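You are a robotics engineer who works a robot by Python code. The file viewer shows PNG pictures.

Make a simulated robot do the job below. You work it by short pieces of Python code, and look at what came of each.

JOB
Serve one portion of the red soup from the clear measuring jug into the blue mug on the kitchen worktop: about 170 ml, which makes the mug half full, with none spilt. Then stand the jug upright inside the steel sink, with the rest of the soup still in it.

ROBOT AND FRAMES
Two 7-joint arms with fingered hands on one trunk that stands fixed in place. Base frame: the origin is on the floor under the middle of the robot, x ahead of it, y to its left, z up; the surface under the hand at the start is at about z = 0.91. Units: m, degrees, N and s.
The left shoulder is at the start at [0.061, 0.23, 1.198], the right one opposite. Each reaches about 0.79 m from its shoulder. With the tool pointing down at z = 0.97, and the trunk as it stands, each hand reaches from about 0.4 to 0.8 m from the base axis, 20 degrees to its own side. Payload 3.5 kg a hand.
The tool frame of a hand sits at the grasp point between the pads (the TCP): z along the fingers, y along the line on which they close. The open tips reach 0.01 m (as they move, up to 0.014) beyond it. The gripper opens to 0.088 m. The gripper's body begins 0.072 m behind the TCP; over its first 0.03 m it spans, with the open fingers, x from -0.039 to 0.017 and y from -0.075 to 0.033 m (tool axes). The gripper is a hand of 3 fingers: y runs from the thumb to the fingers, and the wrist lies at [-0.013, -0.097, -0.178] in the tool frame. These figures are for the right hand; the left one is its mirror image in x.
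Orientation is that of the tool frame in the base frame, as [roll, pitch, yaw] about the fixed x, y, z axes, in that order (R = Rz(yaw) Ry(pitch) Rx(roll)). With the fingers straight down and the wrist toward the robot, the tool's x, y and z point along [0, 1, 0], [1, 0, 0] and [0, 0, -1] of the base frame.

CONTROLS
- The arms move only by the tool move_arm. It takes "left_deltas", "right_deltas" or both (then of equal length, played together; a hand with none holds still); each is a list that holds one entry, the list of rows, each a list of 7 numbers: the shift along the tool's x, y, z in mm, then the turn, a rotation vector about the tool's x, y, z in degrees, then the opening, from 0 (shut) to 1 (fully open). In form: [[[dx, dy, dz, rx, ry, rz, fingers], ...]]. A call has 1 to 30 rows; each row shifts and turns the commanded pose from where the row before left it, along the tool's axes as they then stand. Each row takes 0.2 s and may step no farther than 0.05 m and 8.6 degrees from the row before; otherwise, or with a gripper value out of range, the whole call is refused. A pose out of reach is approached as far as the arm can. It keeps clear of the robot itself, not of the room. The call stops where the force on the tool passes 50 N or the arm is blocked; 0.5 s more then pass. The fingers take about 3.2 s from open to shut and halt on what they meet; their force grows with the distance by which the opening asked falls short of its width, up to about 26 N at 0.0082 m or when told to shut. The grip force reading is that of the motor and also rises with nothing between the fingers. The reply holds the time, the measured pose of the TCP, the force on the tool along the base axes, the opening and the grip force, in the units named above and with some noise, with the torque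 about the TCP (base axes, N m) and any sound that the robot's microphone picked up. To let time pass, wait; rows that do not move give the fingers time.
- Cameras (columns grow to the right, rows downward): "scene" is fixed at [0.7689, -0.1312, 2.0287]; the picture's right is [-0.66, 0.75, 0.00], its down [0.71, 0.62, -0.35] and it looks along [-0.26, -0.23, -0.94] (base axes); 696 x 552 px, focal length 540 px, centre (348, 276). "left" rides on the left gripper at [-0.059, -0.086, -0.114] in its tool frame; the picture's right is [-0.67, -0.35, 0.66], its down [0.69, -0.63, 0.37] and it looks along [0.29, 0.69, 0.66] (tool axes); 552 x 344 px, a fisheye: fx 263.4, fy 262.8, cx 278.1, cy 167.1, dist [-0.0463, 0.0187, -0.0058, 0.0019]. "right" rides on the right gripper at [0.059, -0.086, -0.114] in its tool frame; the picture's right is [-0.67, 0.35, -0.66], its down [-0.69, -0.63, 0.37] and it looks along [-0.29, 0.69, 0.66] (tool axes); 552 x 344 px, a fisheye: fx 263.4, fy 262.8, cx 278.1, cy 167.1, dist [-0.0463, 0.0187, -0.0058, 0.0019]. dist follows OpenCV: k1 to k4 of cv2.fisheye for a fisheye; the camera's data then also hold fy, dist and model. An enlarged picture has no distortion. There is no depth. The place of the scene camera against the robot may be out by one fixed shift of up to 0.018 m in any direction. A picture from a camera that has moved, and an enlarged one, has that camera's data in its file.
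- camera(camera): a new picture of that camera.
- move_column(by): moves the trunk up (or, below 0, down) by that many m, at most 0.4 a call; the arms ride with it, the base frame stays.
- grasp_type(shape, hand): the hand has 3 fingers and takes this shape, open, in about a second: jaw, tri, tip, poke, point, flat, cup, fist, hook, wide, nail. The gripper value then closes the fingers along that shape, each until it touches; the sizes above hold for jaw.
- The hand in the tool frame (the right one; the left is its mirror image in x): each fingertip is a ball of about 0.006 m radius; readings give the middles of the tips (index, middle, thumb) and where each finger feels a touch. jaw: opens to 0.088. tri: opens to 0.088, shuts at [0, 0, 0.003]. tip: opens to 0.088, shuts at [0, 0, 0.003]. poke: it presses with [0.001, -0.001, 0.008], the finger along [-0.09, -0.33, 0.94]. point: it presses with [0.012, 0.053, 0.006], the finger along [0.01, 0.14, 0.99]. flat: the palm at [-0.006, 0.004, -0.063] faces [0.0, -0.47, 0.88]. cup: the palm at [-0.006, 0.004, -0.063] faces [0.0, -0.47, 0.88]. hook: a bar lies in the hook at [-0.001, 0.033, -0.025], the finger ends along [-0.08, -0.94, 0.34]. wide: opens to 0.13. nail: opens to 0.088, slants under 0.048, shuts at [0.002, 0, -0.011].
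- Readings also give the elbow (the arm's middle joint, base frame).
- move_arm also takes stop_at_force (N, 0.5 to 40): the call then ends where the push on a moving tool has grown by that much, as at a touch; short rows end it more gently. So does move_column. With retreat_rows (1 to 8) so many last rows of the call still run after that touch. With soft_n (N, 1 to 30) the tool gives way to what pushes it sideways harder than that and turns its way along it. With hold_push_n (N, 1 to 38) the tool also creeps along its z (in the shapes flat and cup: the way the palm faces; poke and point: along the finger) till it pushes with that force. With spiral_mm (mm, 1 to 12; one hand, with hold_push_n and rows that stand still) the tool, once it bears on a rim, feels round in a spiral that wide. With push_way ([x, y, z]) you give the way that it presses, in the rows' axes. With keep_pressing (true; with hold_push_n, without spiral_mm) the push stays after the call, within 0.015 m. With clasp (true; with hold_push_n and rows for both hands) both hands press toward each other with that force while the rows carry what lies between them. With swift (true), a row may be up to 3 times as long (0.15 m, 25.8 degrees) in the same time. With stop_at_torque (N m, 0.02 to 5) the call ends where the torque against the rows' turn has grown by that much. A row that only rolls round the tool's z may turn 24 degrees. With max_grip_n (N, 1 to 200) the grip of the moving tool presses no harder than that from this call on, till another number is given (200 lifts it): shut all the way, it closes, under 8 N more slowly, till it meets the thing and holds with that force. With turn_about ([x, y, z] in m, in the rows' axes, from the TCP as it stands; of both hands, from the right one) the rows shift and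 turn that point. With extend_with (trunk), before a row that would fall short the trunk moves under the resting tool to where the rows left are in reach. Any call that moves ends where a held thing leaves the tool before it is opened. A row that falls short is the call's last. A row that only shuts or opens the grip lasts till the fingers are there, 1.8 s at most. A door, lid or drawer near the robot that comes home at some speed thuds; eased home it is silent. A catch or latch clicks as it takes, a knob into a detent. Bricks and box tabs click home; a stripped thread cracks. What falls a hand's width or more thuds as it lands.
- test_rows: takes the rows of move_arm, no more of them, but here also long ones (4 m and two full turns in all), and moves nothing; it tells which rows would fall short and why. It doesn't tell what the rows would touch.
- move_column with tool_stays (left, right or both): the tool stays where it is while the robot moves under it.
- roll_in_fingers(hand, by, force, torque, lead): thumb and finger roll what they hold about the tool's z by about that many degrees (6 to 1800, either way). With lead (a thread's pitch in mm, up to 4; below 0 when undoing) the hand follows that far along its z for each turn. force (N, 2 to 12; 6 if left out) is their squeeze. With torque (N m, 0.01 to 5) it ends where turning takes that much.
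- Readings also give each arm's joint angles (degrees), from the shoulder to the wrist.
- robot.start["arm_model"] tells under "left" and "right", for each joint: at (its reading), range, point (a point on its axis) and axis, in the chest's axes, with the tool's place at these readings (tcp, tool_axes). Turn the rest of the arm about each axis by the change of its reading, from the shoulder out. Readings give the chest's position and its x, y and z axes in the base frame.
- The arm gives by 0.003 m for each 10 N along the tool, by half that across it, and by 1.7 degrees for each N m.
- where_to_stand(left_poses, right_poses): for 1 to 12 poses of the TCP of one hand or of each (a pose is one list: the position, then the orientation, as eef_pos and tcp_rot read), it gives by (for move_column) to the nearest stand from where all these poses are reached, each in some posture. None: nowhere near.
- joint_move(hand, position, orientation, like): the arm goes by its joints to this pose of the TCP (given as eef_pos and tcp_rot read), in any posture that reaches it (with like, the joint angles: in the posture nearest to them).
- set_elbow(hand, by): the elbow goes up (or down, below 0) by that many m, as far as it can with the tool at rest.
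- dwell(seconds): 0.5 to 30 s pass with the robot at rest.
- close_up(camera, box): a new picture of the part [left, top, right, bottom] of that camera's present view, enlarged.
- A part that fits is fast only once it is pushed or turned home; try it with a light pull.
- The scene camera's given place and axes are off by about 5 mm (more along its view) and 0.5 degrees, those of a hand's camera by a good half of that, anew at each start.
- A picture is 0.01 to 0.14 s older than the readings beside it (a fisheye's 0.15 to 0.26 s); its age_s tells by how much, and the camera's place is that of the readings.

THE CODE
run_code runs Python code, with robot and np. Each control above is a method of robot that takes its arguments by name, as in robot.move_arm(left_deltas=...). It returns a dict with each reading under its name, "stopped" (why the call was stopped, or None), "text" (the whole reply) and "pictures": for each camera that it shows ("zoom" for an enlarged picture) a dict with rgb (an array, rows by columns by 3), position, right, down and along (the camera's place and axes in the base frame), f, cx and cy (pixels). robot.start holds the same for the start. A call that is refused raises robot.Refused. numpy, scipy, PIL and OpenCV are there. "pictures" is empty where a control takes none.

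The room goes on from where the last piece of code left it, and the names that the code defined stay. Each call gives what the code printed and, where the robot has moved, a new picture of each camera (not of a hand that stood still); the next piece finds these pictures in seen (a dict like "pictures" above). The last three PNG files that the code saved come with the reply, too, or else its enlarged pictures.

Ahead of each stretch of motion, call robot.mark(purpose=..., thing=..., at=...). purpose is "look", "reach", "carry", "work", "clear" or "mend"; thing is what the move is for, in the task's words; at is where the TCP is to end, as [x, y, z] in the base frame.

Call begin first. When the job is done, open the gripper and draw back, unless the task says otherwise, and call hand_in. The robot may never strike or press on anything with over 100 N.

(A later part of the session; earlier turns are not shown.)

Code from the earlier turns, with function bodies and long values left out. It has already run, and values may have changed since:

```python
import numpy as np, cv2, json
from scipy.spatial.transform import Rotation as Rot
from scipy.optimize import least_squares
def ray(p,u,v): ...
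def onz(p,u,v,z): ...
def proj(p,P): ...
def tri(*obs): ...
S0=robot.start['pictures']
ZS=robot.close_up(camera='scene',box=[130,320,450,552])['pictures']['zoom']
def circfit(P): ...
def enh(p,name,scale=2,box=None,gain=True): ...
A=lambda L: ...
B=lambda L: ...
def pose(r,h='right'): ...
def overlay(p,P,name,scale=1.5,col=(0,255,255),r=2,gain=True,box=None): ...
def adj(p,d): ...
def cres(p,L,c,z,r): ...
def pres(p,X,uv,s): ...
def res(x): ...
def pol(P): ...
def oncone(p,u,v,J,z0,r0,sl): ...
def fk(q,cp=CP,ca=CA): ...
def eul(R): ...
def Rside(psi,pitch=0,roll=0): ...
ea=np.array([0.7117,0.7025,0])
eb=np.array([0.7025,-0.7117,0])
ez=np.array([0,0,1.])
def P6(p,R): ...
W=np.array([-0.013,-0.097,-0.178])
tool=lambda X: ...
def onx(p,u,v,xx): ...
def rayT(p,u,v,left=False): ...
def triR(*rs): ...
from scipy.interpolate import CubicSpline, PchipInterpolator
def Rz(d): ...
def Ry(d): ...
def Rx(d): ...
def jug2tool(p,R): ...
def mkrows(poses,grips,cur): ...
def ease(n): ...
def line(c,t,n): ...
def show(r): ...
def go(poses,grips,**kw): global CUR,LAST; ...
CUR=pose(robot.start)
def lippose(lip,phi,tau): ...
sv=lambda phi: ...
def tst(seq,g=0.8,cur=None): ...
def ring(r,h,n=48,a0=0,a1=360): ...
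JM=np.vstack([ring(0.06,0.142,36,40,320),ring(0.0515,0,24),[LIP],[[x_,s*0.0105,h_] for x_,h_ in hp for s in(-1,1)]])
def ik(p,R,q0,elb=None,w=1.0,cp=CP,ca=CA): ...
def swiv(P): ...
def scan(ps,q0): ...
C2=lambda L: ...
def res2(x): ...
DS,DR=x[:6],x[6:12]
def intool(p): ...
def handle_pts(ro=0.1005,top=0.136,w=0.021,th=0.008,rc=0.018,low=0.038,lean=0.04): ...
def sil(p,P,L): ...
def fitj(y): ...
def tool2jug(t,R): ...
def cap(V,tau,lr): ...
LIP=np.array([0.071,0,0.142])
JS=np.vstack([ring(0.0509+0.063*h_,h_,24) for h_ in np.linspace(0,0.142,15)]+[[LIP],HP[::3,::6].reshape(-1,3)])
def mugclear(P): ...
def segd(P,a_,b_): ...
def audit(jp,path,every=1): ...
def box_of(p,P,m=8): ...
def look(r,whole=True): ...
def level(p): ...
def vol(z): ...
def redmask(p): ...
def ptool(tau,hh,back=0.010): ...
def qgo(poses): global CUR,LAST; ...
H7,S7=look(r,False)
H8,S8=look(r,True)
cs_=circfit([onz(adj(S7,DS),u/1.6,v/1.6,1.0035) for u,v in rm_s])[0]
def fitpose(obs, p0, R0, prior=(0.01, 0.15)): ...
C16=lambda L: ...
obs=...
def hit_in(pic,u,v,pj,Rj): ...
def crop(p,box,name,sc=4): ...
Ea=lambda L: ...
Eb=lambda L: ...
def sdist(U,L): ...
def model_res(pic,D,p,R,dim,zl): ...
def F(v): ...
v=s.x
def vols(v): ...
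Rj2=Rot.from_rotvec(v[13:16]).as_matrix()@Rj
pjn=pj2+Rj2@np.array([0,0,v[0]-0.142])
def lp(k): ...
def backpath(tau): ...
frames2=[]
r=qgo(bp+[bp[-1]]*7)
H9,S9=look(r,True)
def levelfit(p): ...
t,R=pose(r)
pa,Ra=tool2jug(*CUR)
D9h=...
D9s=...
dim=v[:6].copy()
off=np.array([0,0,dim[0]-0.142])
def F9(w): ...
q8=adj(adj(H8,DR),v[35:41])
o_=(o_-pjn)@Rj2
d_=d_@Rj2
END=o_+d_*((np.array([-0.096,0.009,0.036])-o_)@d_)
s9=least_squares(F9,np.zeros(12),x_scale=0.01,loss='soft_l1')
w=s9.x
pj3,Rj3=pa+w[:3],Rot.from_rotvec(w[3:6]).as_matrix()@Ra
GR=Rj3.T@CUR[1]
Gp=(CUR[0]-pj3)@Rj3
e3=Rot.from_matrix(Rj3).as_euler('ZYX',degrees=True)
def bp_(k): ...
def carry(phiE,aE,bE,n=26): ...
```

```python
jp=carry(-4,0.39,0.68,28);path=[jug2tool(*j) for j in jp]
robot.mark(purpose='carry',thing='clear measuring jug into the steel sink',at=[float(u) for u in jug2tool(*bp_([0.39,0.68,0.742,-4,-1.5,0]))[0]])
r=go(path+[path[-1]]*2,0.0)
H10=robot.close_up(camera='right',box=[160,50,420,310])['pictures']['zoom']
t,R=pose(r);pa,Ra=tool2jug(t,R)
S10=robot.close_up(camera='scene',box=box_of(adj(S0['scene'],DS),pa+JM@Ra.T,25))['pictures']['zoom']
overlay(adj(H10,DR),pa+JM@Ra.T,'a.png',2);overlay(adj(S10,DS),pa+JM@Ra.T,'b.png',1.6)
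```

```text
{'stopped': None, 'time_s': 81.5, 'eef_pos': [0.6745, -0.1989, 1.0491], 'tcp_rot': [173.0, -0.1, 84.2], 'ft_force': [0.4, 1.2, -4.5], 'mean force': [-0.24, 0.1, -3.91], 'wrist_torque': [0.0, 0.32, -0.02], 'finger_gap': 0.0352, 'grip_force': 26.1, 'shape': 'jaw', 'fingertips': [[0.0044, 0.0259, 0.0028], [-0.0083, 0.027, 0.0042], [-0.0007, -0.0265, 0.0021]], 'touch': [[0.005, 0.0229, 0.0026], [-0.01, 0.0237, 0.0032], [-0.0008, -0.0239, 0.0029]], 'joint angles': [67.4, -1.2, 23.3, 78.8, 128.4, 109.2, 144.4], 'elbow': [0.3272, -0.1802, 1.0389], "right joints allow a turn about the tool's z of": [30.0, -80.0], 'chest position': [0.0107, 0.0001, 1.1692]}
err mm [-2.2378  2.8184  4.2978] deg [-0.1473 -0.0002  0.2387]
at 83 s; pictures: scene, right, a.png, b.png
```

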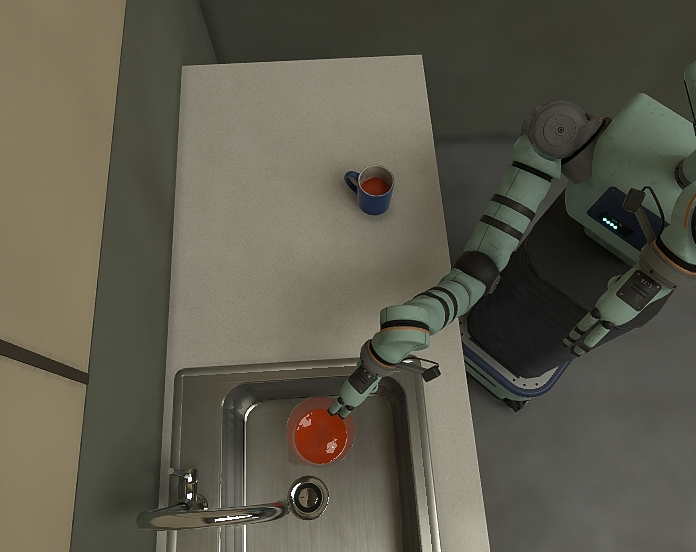

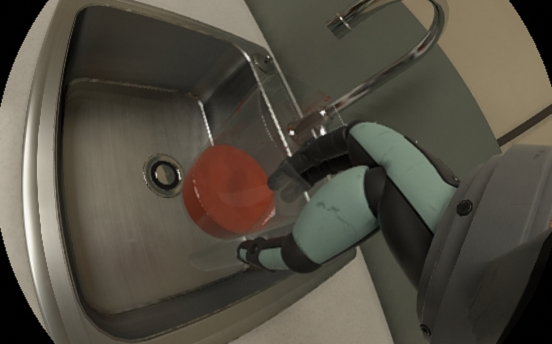

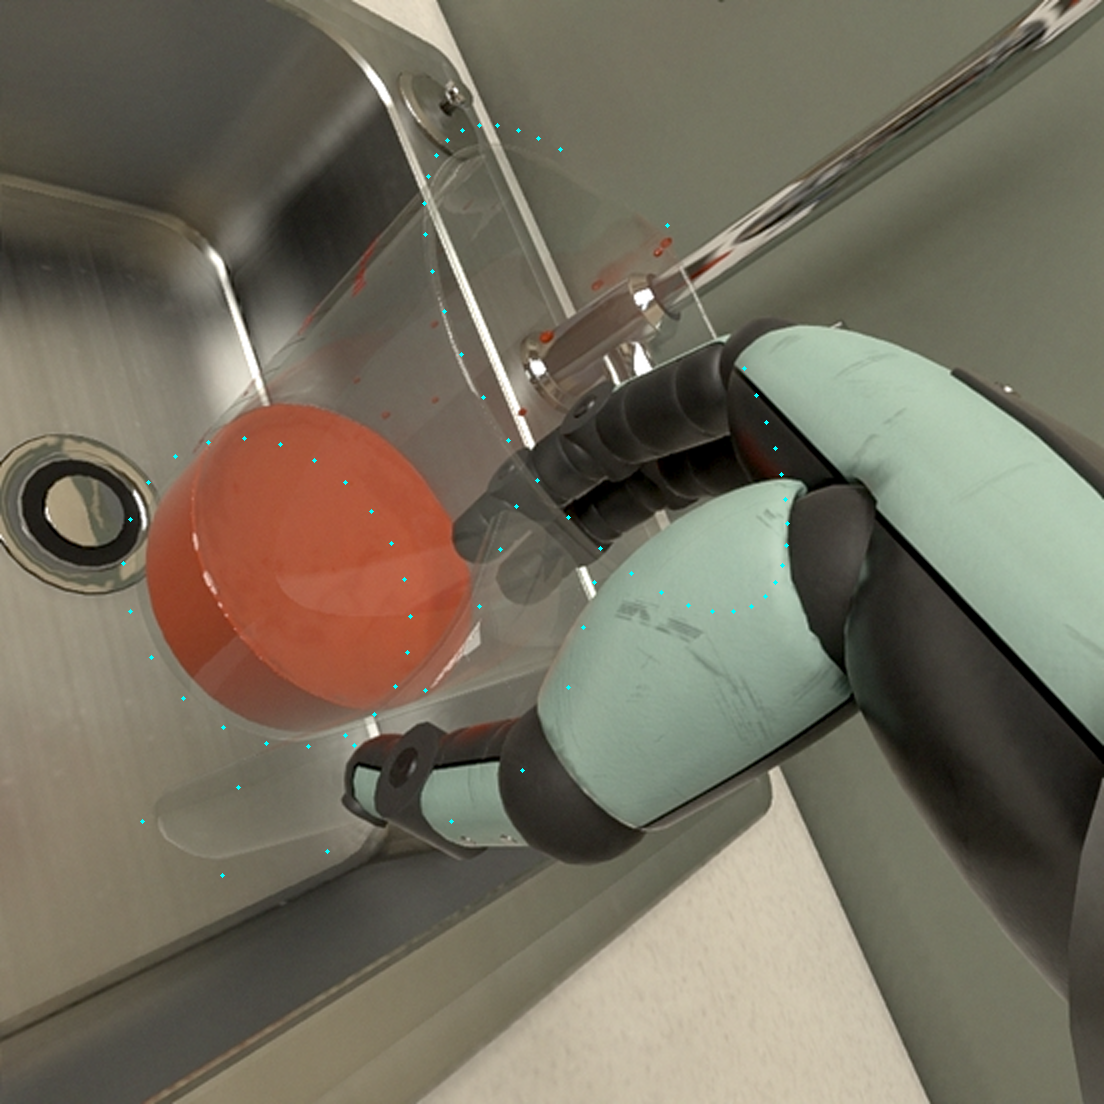

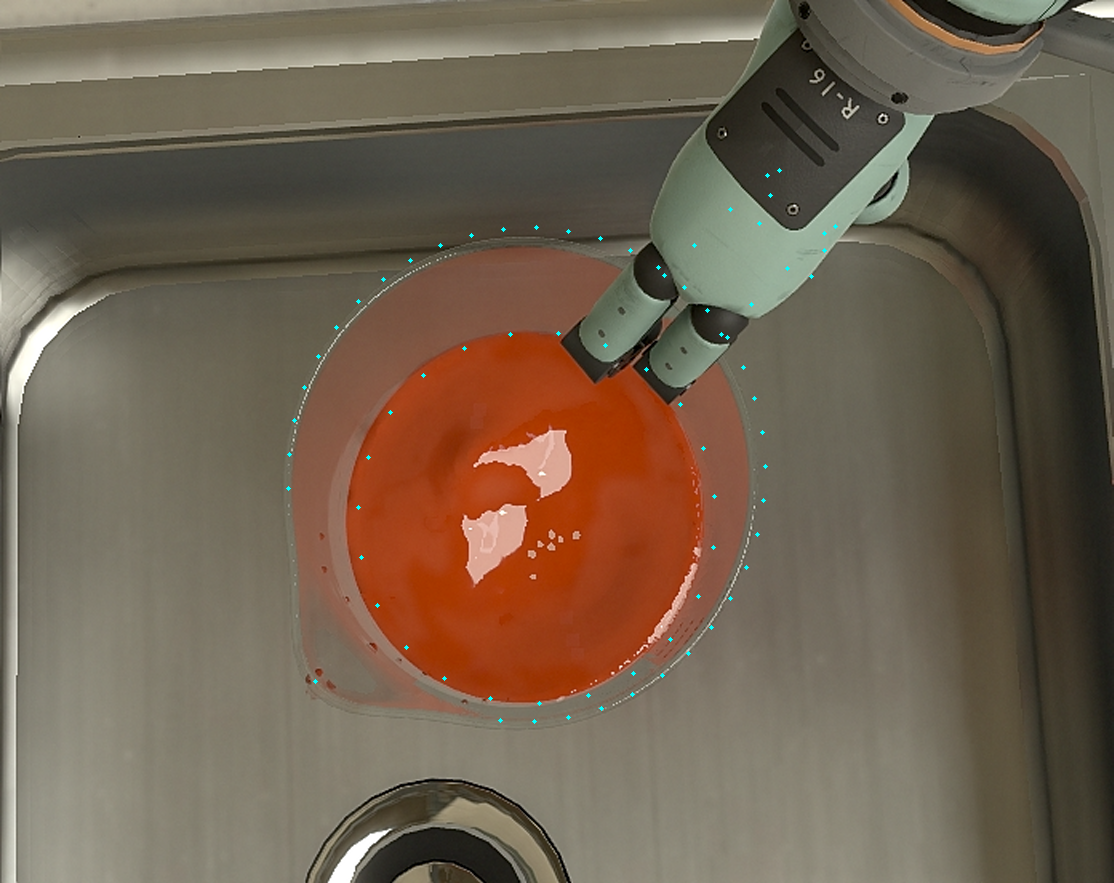

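```python
q1=np.array(r['right_joint angles']);q,e=ik(*CUR,q1);s0=swiv(fk(q)[2]);print(s0)
def armlow(P):
    Q=np.vstack([np.linspace(P[1],P[3],12),np.linspace(P[3],P[4],5),np.linspace(P[4],P[5],9)])
    return np.hypot(np.maximum(0.378-Q@eb,0),Q[:,2]-0.912).min()
for sw in np.arange(s0,60,-20):
    q,e=ik(*CUR,q,sw);qq=q
    for dz in (0.05,0.1,0.15,0.195): qq,e2=ik(CUR[0]-[0,0,dz],CUR[1],qq)
    print(round(sw),q.round(),fk(q)[2][3].round(3),round(e,1),'->',qq.round(),fk(qq)[2][3].round(3),round(e2,1),'clear',round(armlow(fk(qq)[2]),3))
D10h=dict(rim=C2([(530,148),(490,142),(455,155),(428,190),(423,245),(437,315),(470,400),(510,470)]),floor=C2([(147,560),(157,620),(185,672),(230,712),(290,731)]),side=C2([(370,245),(300,332),(230,410),(450,698),(520,678)]))
D10s=dict(rim=C16([(520,237),(440,250),(370,295),(315,365),(748,410),(756,490),(738,580),(690,655),(620,707),(540,729)]))
def F10(w):
    R=Rot.from_rotvec(w[3:6]).as_matrix()@Ra;p=pa+w[:3];e=[]
    for pic,D,dd,k in ((H10,D10h,DR,6),(S10,D10s,DS,9)):
        q=adj(adj(pic,dd),np.r_[w[k:k+3],0,0,0]+(v[35:41] if k==6 else 0));e+=list(w[k:k+3]/(0.001 if k==6 else 0.003))+model_res(q,D,p-R@off,R,dim,0.02)
    q=adj(adj(H10,DR),np.r_[w[6:9],0,0,0]+v[35:41]);e+=list(proj(q,p+R@END)[0]-np.array([157,815])/2)
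    return np.array(e)
s9=least_squares(F10,np.zeros(12),x_scale=0.01,loss='soft_l1');w=s9.x
pj4,Rj4=pa+w[:3],Rot.from_rotvec(w[3:6]).as_matrix()@Ra
print(s9.cost,len(s9.fun),w[6:],Rot.from_matrix(Rj4).as_euler('ZYX',degrees=True),pj4@ea,pj4@eb,pj4[2])
print('tips in jug',(t+np.array(r['right_fingertips'])@R.T-pj4)@Rj4)
X,e=tri((adj(H10,DR),82/2,512/2),(adj(ZS,DS),388,434));print('drain',X,X@ea,X@eb,e)
for z in (0.735,0.74,0.745,0.75): print(z,circfit([onz(adj(H10,DR),u/2,v_/2,z) for u,v_ in ((60,434),(110,445),(148,478),(130,585),(90,594),(40,578),(5,545),(15,445))]),circfit([onz(adj(ZS,DS),u,v_,z) for u,v_ in ((388,386),(433,434),(388,483),(420,400),(420,468),(356,401),(356,468))]))
```

```text
167.26506110916156
167 [ 68.  -1.  24.  77. 130. 107. 145.] [ 0.328 -0.183  1.038] 0.0 -> [ 53.  -8.  29.  67. 141.  71. 158.] [ 0.276 -0.173  0.969] 0.0 clear 0.054
147 [ 75. -11.  43.  77. 118. 100. 137.] [ 0.324 -0.132  1.06 ] 0.0 -> [ 59. -15.  47.  67. 134.  66. 149.] [ 0.28  -0.135  0.99 ] 0.0 clear 0.071
127 [ 86. -18.  65.  78. 110.  89. 131.] [ 0.319 -0.09   1.098] 0.0 -> [ 69. -21.  69.  67. 128.  59. 139.] [ 0.289 -0.103  1.023] 0.0 clear 0.097
107 [100. -21.  90.  78. 102.  77. 126.] [ 0.314 -0.063  1.15 ] 0.0 -> [ 88. -22. 105.  67. 121.  46. 126.] [ 0.309 -0.08   1.086] 0.0 clear 0.103
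87 [114. -19. 115.  78.  96.  62. 124.] [ 0.311 -0.056  1.208] 0.0 -> [ 94. -20. 118.  67. 119.  41. 121.] [ 0.317 -0.08   1.111] 0.0 clear 0.103
67 [125. -11. 137.  77.  89.  47. 123.] [ 0.31  -0.069  1.264] 0.0 -> [102. -14. 138.  67. 118.  31. 111.] [ 0.331 -0.091  1.151] 0.0 clear 0.103
8.698318210215973 36 [-0.     -0.0003 -0.0002 -0.0021 -0.0011  0.0039] [-2.9013 -2.1886 -0.4382] 0.3907824875085173 0.6815931193231449 0.9305296639932866
tips in jug [[-0.0521  0.0096  0.1211]
 [-0.0515 -0.0031  0.1197]
 [-0.1045  0.0072  0.1174]]
drain [ 0.8668 -0.1587  0.7367] 0.5054150964998175 0.7218383231103812 [0.001537288803760106, 0.0015372888037601274]
0.735 (array([ 0.8689, -0.1605]), np.float64(0.046), np.float64(0.00054)) (array([ 0.8667, -0.1572]), np.float64(0.0456), np.float64(0.00033))
0.74 (array([ 0.8655, -0.1601]), np.float64(0.0454), np.float64(0.00054)) (array([ 0.8663, -0.1571]), np.float64(0.0454), np.float64(0.00033))
0.745 (array([ 0.862 , -0.1598]), np.float64(0.0449), np.float64(0.00053)) (array([ 0.866, -0.157]), np.float64(0.0452), np.float64(0.00033))
0.75 (array([ 0.8586, -0.1594]), np.float64(0.0443), np.float64(0.00053)) (array([ 0.8656, -0.1569]), np.float64(0.0451), np.float64(0.00033))
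at 83 s; pictures: none, as the robot has not moved
```

```python
GR=Rj4.T@CUR[1];Gp=(CUR[0]-pj4)@Rj4;e4=Rot.from_matrix(Rj4).as_euler('ZYX',degrees=True)
k0=np.r_[pj4@ea,pj4@eb,pj4[2],e4];k1=np.array([0.389,0.68,0.758,-2,0,0])
down=[jug2tool(*bp_(k0+(k1-k0)*s_)) for s_ in ease(12)]
r=LAST=robot.set_elbow(hand='right',by=0.17);show(r);print(pose(r)[0]-CUR[0])
print(tst(down+[(down[-1][0]-[0,0,0.03],down[-1][1])],0))
```

```text
{'stopped': None, 'time_s': 87.2, 'eef_pos': [0.6756, -0.2006, 1.0486], 'tcp_rot': [173.0, -0.2, 84.2], 'ft_force': [1.1, -0.5, -4.3], 'wrist_torque': [0.04, 0.28, -0.03], 'finger_gap': 0.0352, 'grip_force': 25.8, 'shape': 'jaw', 'fingertips': [[0.0044, 0.0259, 0.0028], [-0.0083, 0.027, 0.0042], [-0.0009, -0.0264, 0.0023]], 'touch': [[0.0054, 0.0231, 0.0038], [-0.0102, 0.0243, 0.0047], [-0.0011, -0.0233, 0.0026]], 'joint angles': [76.7, -13.6, 46.7, 79.2, 115.2, 100.0, 134.1], 'elbow': [0.3212, -0.1185, 1.0658], 'right hand out of reach, approached as far as the arm can': 'row 1', 'chest position': [0.0104, -0.0003, 1.1687]}
[-0.0011  0.0011  0.0038]
every row is in reach
at 88 s; pictures: scene
```

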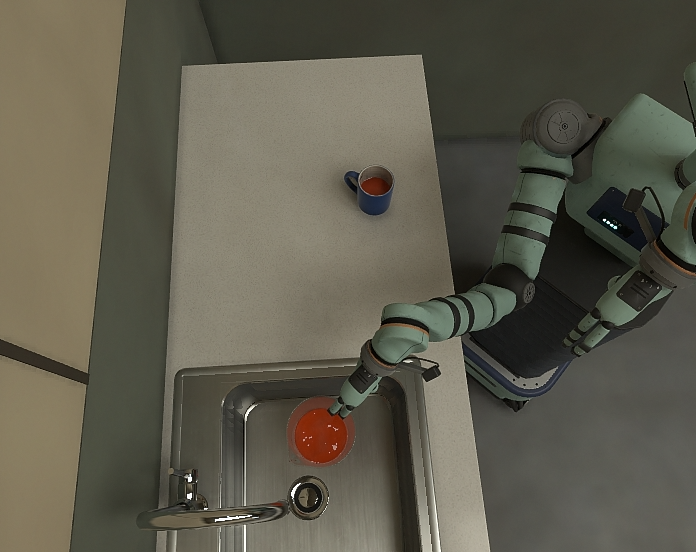

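```python
k1=np.array([0.389,0.68,0.762,-2,-0.3,0])
down=[jug2tool(*bp_(k0+(k1-k0)*s_)) for s_ in ease(12)]
r=go(down,0.0)
cl=armlow(fk(np.array(r['right_joint angles']))[2]);print('arm axis over the worktop',cl)
if r['stopped'] is None and cl>0.062 and r['right_ft_force'][2]<-2.5:
    r=go([(CUR[0]-[0,0,0.0025*i],CUR[1]) for i in range(1,15)],0.0,stop_at_force=3)
    print(r['text'][:200]);print(armlow(fk(np.array(r['right_joint angles']))[2]))
t,R=pose(r);pa,Ra=tool2jug(t,R);print(pa@ea,pa@eb,pa[2])
H11=robot.close_up(camera='right',box=[160,50,420,310])['pictures']['zoom']
S11=robot.close_up(camera='scene',box=box_of(adj(S0['scene'],DS),pa+JM@Ra.T,25))['pictures']['zoom']
overlay(adj(H11,DR),pa+JM@Ra.T,'a.png',2);overlay(adj(S11,DS),pa+JM@Ra.T,'b.png',1.6)
```

```text
{'stopped': None, 'time_s': 94.0, 'eef_pos': [0.6763, -0.2028, 0.8825], 'tcp_rot': [175.1, -0.5, 84.9], 'ft_force': [0.4, -0.4, -4.0], 'wrist_torque': [0.04, 0.27, -0.04], 'finger_gap': 0.0353, 'grip_force': 25.9, 'shape': 'jaw', 'fingertips': [[0.0051, 0.026, 0.0035], [-0.0097, 0.0273, 0.0033], [-0.0009, -0.0264, 0.0023]], 'touch': [[0.0047, 0.0234, 0.003], [-0.0112, 0.0227, 0.003], [-0.0016, -0.024, 0.0029]], 'joint angles': [52.5, -1.6, 19.0, 70.3, 144.4, 83.3, 158.9], 'elbow': [0.2857, -0.1967, 0.9721], "right joints allow a turn about the tool's z of": [10.0, -70.0], 'chest position': [0.0101, -0.0006, 1.1689]}
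err mm [-1.7144  1.3335  3.6025] deg [-0.0646  0.1813  0.0433]
arm axis over the worktop 0.06373370423178859
{'stopped': "stopped in row 10 (right hand): the force on the tool changed by as much as was asked; the commanded pose now lies on the row's line, as far along as the tool got", 'time_s': 96.5, 'eef_pos': [0.677, -0.2014, 0.8627], 'tcp_rot': [175.1, -0.5, 84.9], 'ft_force': [-0.3, 0.0, -1.7], 'wrist_torque': [0.01, 0.26, -0.02], 'finger_gap': 0.0353, 'grip_force': 25.9, 'shape': 'jaw', 'fingertips': [[0.0051, 0.026, 0.0035], [-0.0097, 0.0273, 0.0033], [-0.0009, -0.0264, 0.0023]], 'touch': [[0.0048, 0.0227, 0.0029], [-0.0114, 0.0242, 0.0033], [-0.002, -0.0239, 0.0035]], 'joint angles': [51.1, -0.8, 17.2, 68.1, 146.8, 79.4, 161.8], 'elbow': [0.28, -0.2056, 0.9653], "right joints allow a turn about the tool's z of": [10.0, -70.0], 'chest position': [0.01, 0.0003, 1.1702]}
err mm [0. 0. 0.] deg [0. 0. 0.]
time_s: 96.5
left_eef_pos: [0.4055, -0.0112, 1.3153]
left_tcp_rot: [-179.8, 0.0, 89.9]
left_ft_force: [0.2, 0.3, 0.5]
left_wrist_torque: [-0.01, 0.01, 0.01]
left_finger_gap: 0.0872
left_grip_force: 0.
0.05607145983241881
0.38989522310896946 0.6771539865031689 0.7455683389105414
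at 96 s; pictures: scene, right, a.png, b.png
```

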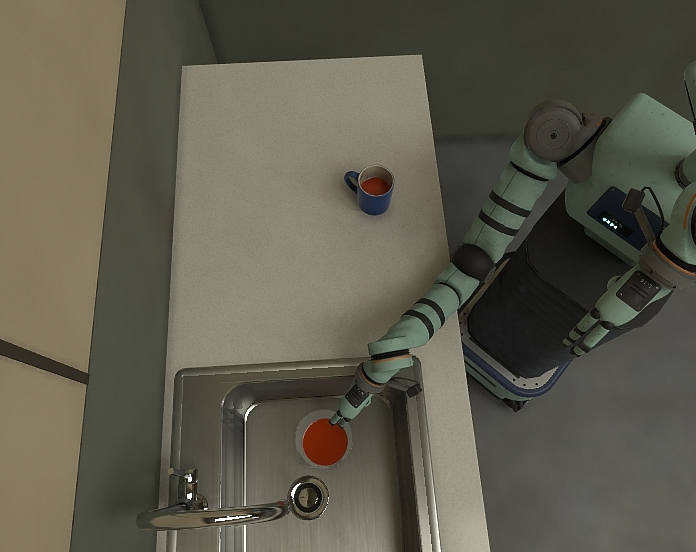

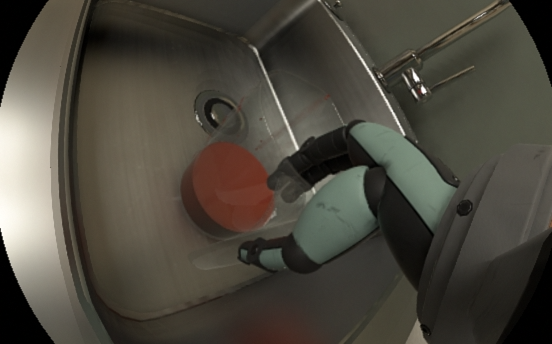

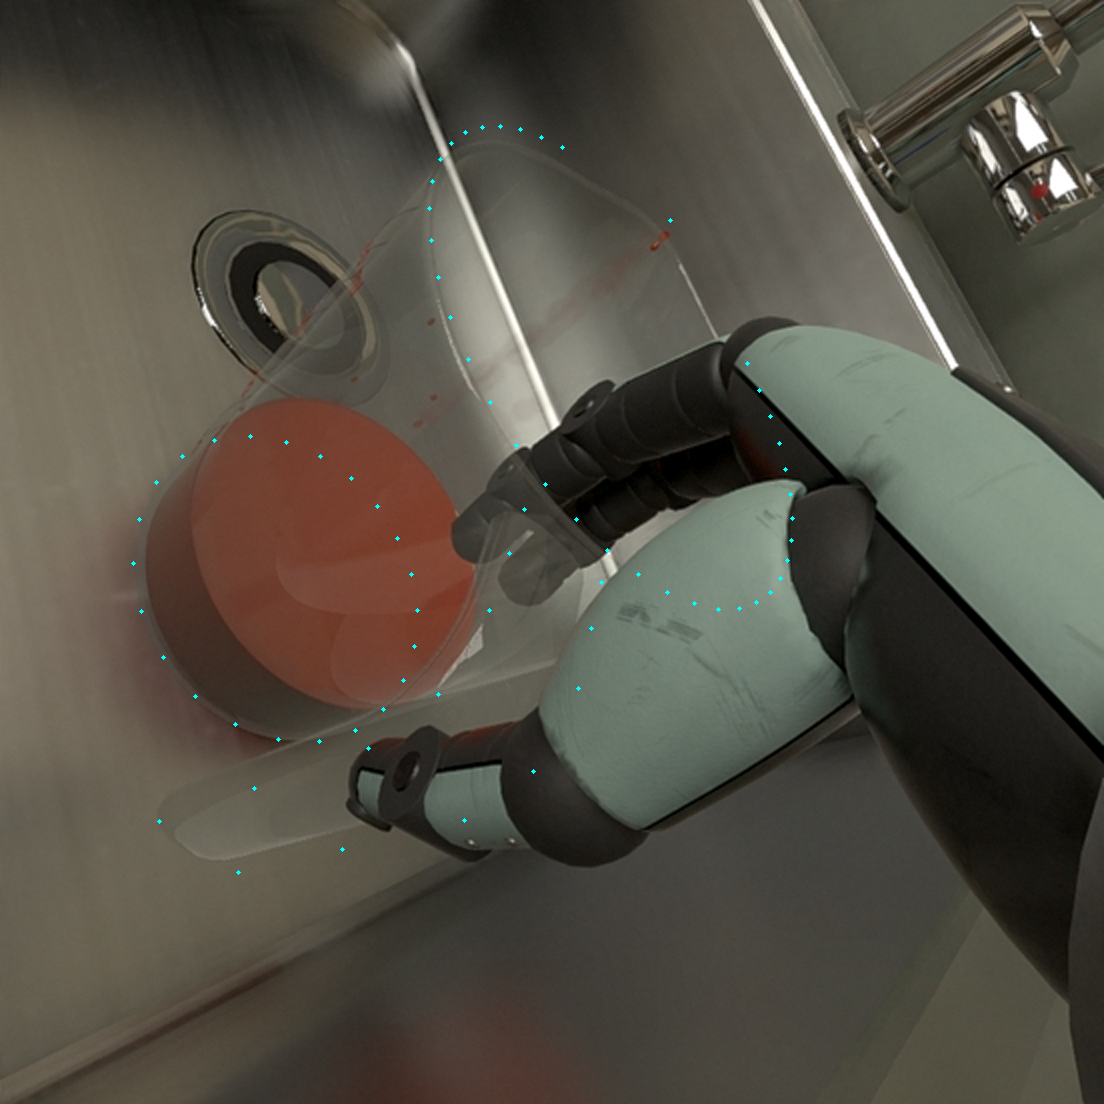

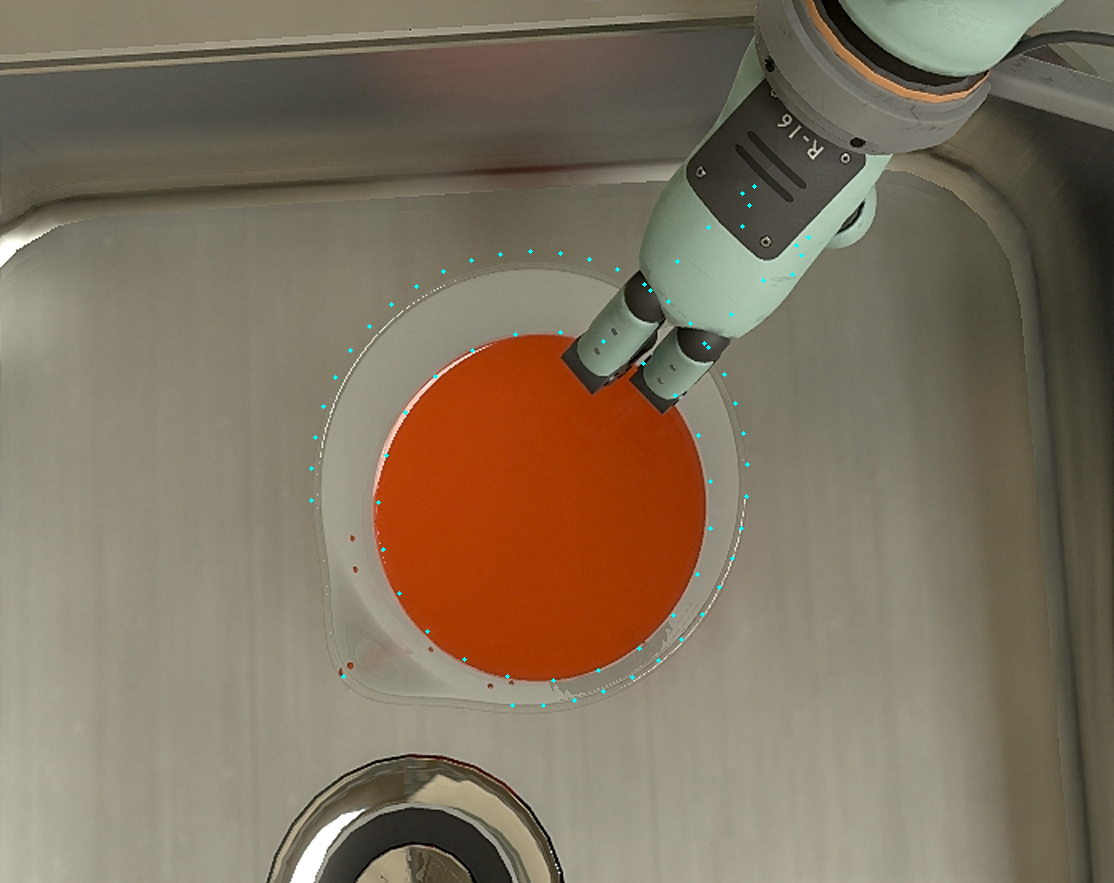

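```python
D11h=dict(rim=C2([(530,148),(490,140),(455,152),(428,188),(422,245),(436,315),(470,402),(510,470)]),floor=C2([(146,560),(156,620),(185,675),(230,716),(290,734)]),
 liq=C2([(295,398),(350,410),(400,448),(440,500),(476,600),(380,709),(310,694),(250,648),(208,585),(191,515),(203,450),(240,411)]),side=C2([(370,245),(300,328),(230,410),(450,700),(520,680)]))
D11s=dict(rim=C16([(530,261),(450,279),(380,328),(335,395),(735,410),(748,490),(730,575),(685,648),(615,697),(540,713)]),liq=C16([(540,334),(460,355),(398,420),(373,508),(400,603),(460,659),(545,682),(625,657),(683,597),(706,510),(690,432)]))
def F11(w):
    R=Rot.from_rotvec(w[3:6]).as_matrix()@Ra;p=pa+w[:3];e=[w[5]/0.01]
    for pic,D,dd,k in ((H11,D11h,DR,6),(S11,D11s,DS,9)):
        q=adj(adj(pic,dd),np.r_[w[k:k+3],0,0,0]);e+=list(w[k:k+3]/(0.001 if k==6 else 0.003))+model_res(q,D,p-R@off,R,dim,w[12])
    return np.array(e)
s9=least_squares(F11,np.r_[np.zeros(12),0.035],x_scale=0.01,loss='soft_l1');w=s9.x
pj5,Rj5=pa+w[:3],Rot.from_rotvec(w[3:6]).as_matrix()@Ra
hh=np.linspace(dim[4],w[12],1000);left=np.mean(np.pi*(dim[2]+dim[3]*hh)**2)*(w[12]-dim[4])*1e6
print(s9.cost,len(s9.fun),w[6:],Rot.from_matrix(Rj5).as_euler('ZYX',degrees=True),'base z',(pj5-Rj5@off)[2],'left',left,'poured',420-left)
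SE=robot.close_up(camera='scene',box=[325,145,425,235])['pictures']['zoom'];L=levelfit(SE);print(L,vol(L+0.001));enh(SE,'a.png',1.5)
SF=robot.close_up(camera='scene',box=[170,100,500,380])['pictures']['zoom'];enh(SF,'b.png',1.6)
```

```text
25.237520308726847 58 [-0.0002 -0.0001 -0.     -0.0018 -0.0024 -0.0002  0.0364] [-1.9703 -0.3581 -0.354 ] base z 0.738112128918059 left 254.11685407665541 poured 165.88314592334459
[0.9558 0.9576 0.9578] [146.6696 153.6332 154.4078]
at 96 s; pictures: a.png, b.png
```

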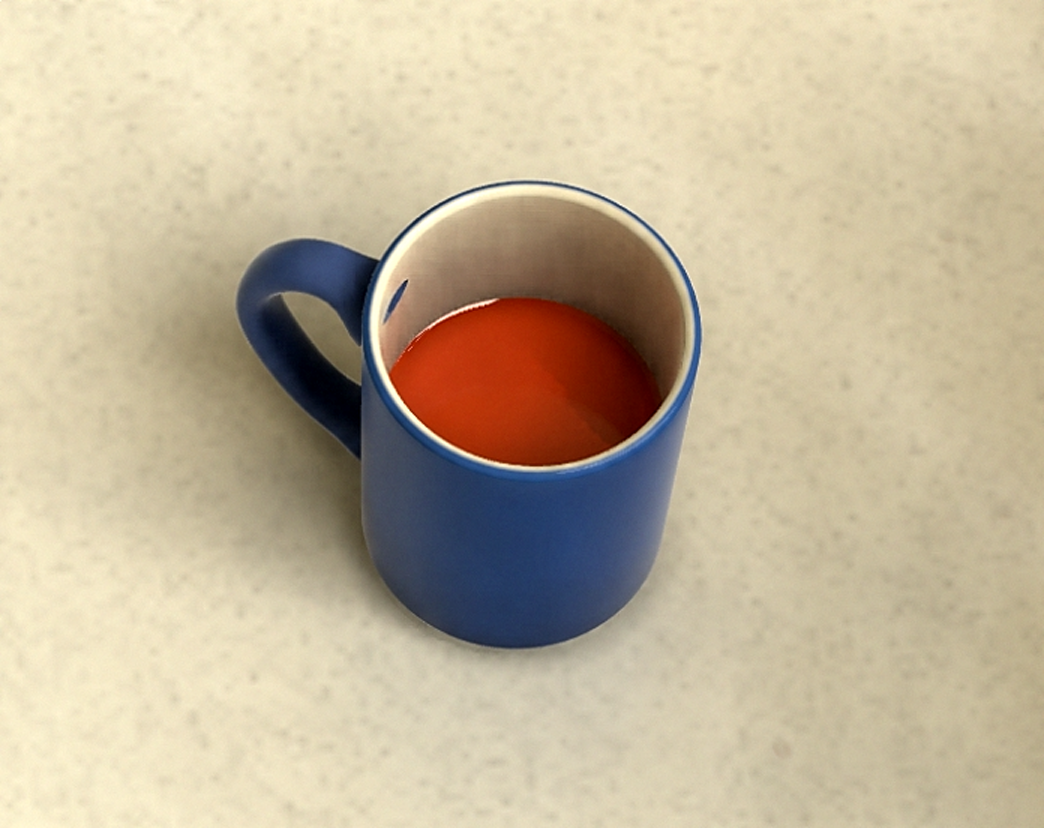

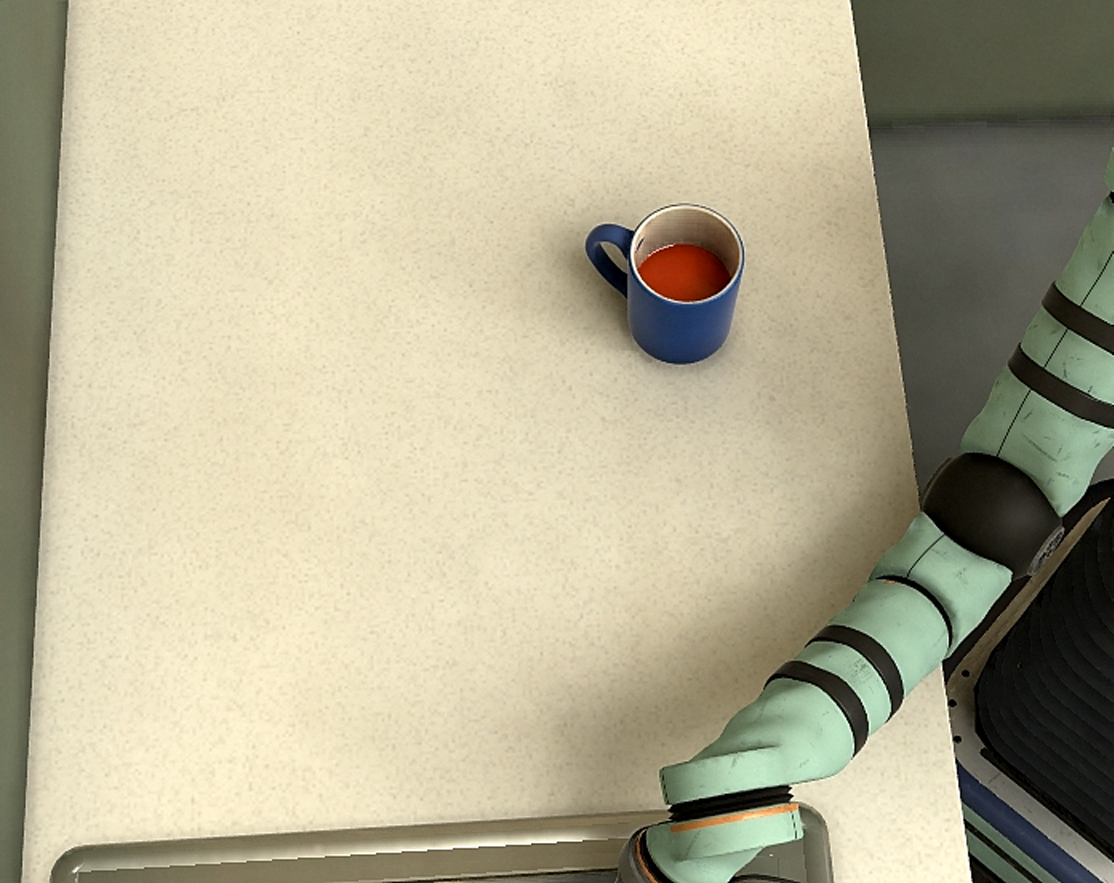

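```python
OUT=(CUR[0]+[-0.02,0,0.21],CUR[1])
robot.mark(purpose='clear',thing='clear measuring jug',at=[float(u) for u in OUT[0]])
up=[(CUR[0]+[-0.02*s_**2,0,0.21*s_],CUR[1]) for s_ in ease(11)]
print(tst(up,1.0))
r=go([CUR],0.85)
if r['right_finger_gap']>0.06: r=go(up,1.0)
SJ=robot.close_up(camera='scene',box=[250,380,400,520])['pictures']['zoom'];enh(SJ,'a.png',1.4)
HJ=robot.close_up(camera='right',box=[60,130,280,330])['pictures']['zoom'];enh(HJ,'b.png',1.6)
```

```text
every row is in reach
{'stopped': None, 'time_s': 98.5, 'eef_pos': [0.6766, -0.2027, 0.8628], 'tcp_rot': [175.1, -0.6, 84.9], 'ft_force': [1.0, -0.3, 1.1], 'mean force': [0.19, -0.01, -0.28], 'wrist_torque': [-0.02, 0.0, -0.03], 'finger_gap': 0.0756, 'grip_force': 0.0, 'shape': 'jaw', 'fingertips': [[0.0057, 0.0427, 0.0032], [-0.0109, 0.0419, 0.0038], [0.0002, -0.0439, 0.0022]], 'joint angles': [51.3, -0.7, 17.4, 67.8, 146.9, 79.4, 161.7], 'elbow': [0.2815, -0.2058, 0.9671], "right joints allow a turn about the tool's z of": [10.0, -70.0], 'chest position': [0.008, 0.0011, 1.1701]}
err mm [-0.4 -1.3  0.1] deg [ 0.0996 -0.0089 -0.    ]
{'stopped': None, 'time_s': 101.1, 'eef_pos': [0.656, -0.2021, 1.0729], 'tcp_rot': [175.1, -0.6, 84.9], 'ft_force': [0.5, -0.3, 0.0], 'wrist_torque': [-0.01, 0.02, 0.01], 'finger_gap': 0.0878, 'grip_force': 0.0, 'shape': 'jaw', 'fingertips': [[0.0053, 0.0496, 0.0027], [-0.0098, 0.0503, 0.0033], [-0.0001, -0.0499, 0.0006]], 'joint angles': [66.3, 9.8, 10.4, 82.1, 135.9, 122.4, 146.7], 'elbow': [0.3379, -0.2339, 1.0457], "right joints allow a turn about the tool's z of": [40.0, -90.0], 'chest position': [0.0081, 0.001, 1.1702]}
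err mm [-1.  -0.7  0.2] deg [ 0.0996 -0.0089 -0.    ]
at 101 s; pictures: scene, right, a.png, b.png
```

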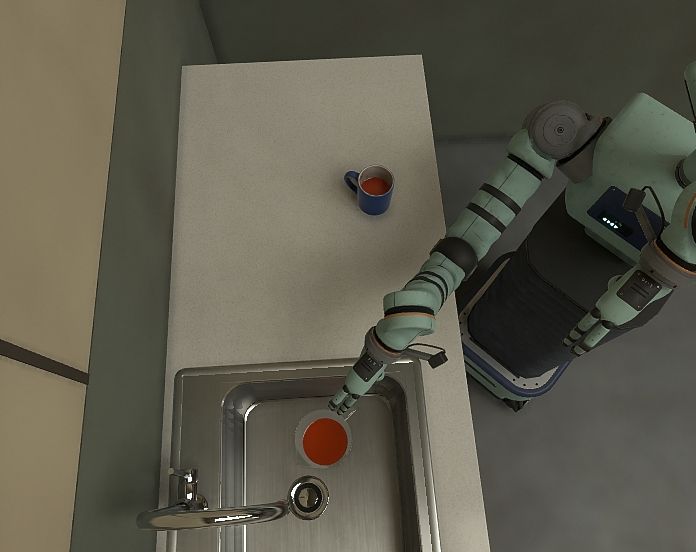

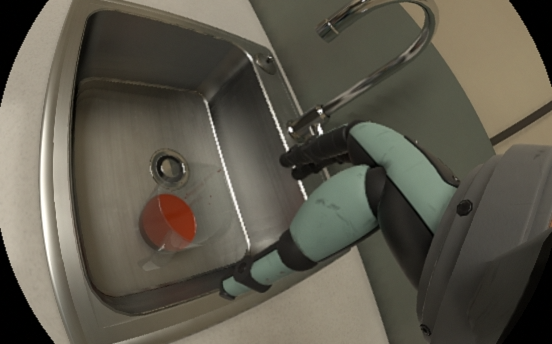

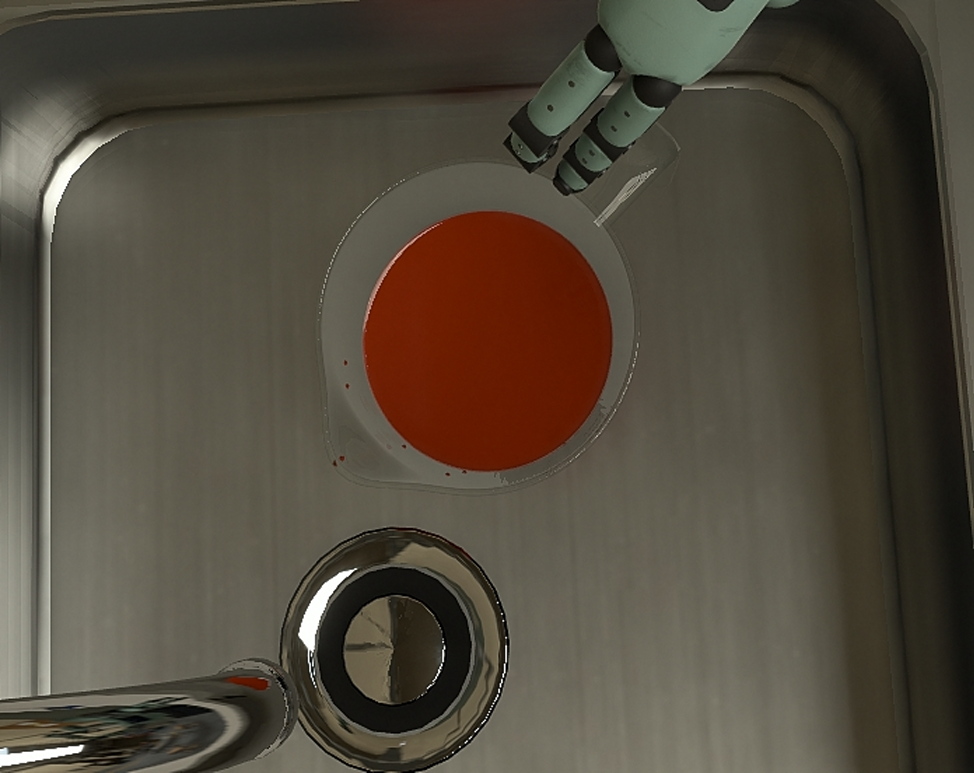

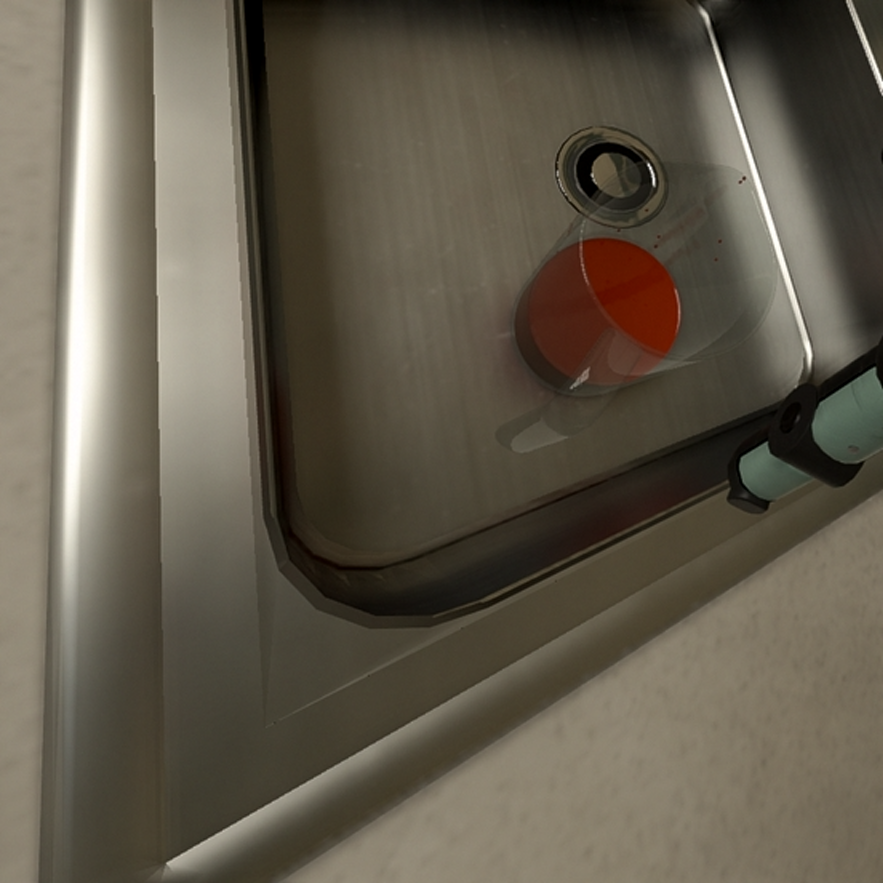

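Request:
hand_in()

```text
Handed in.
```

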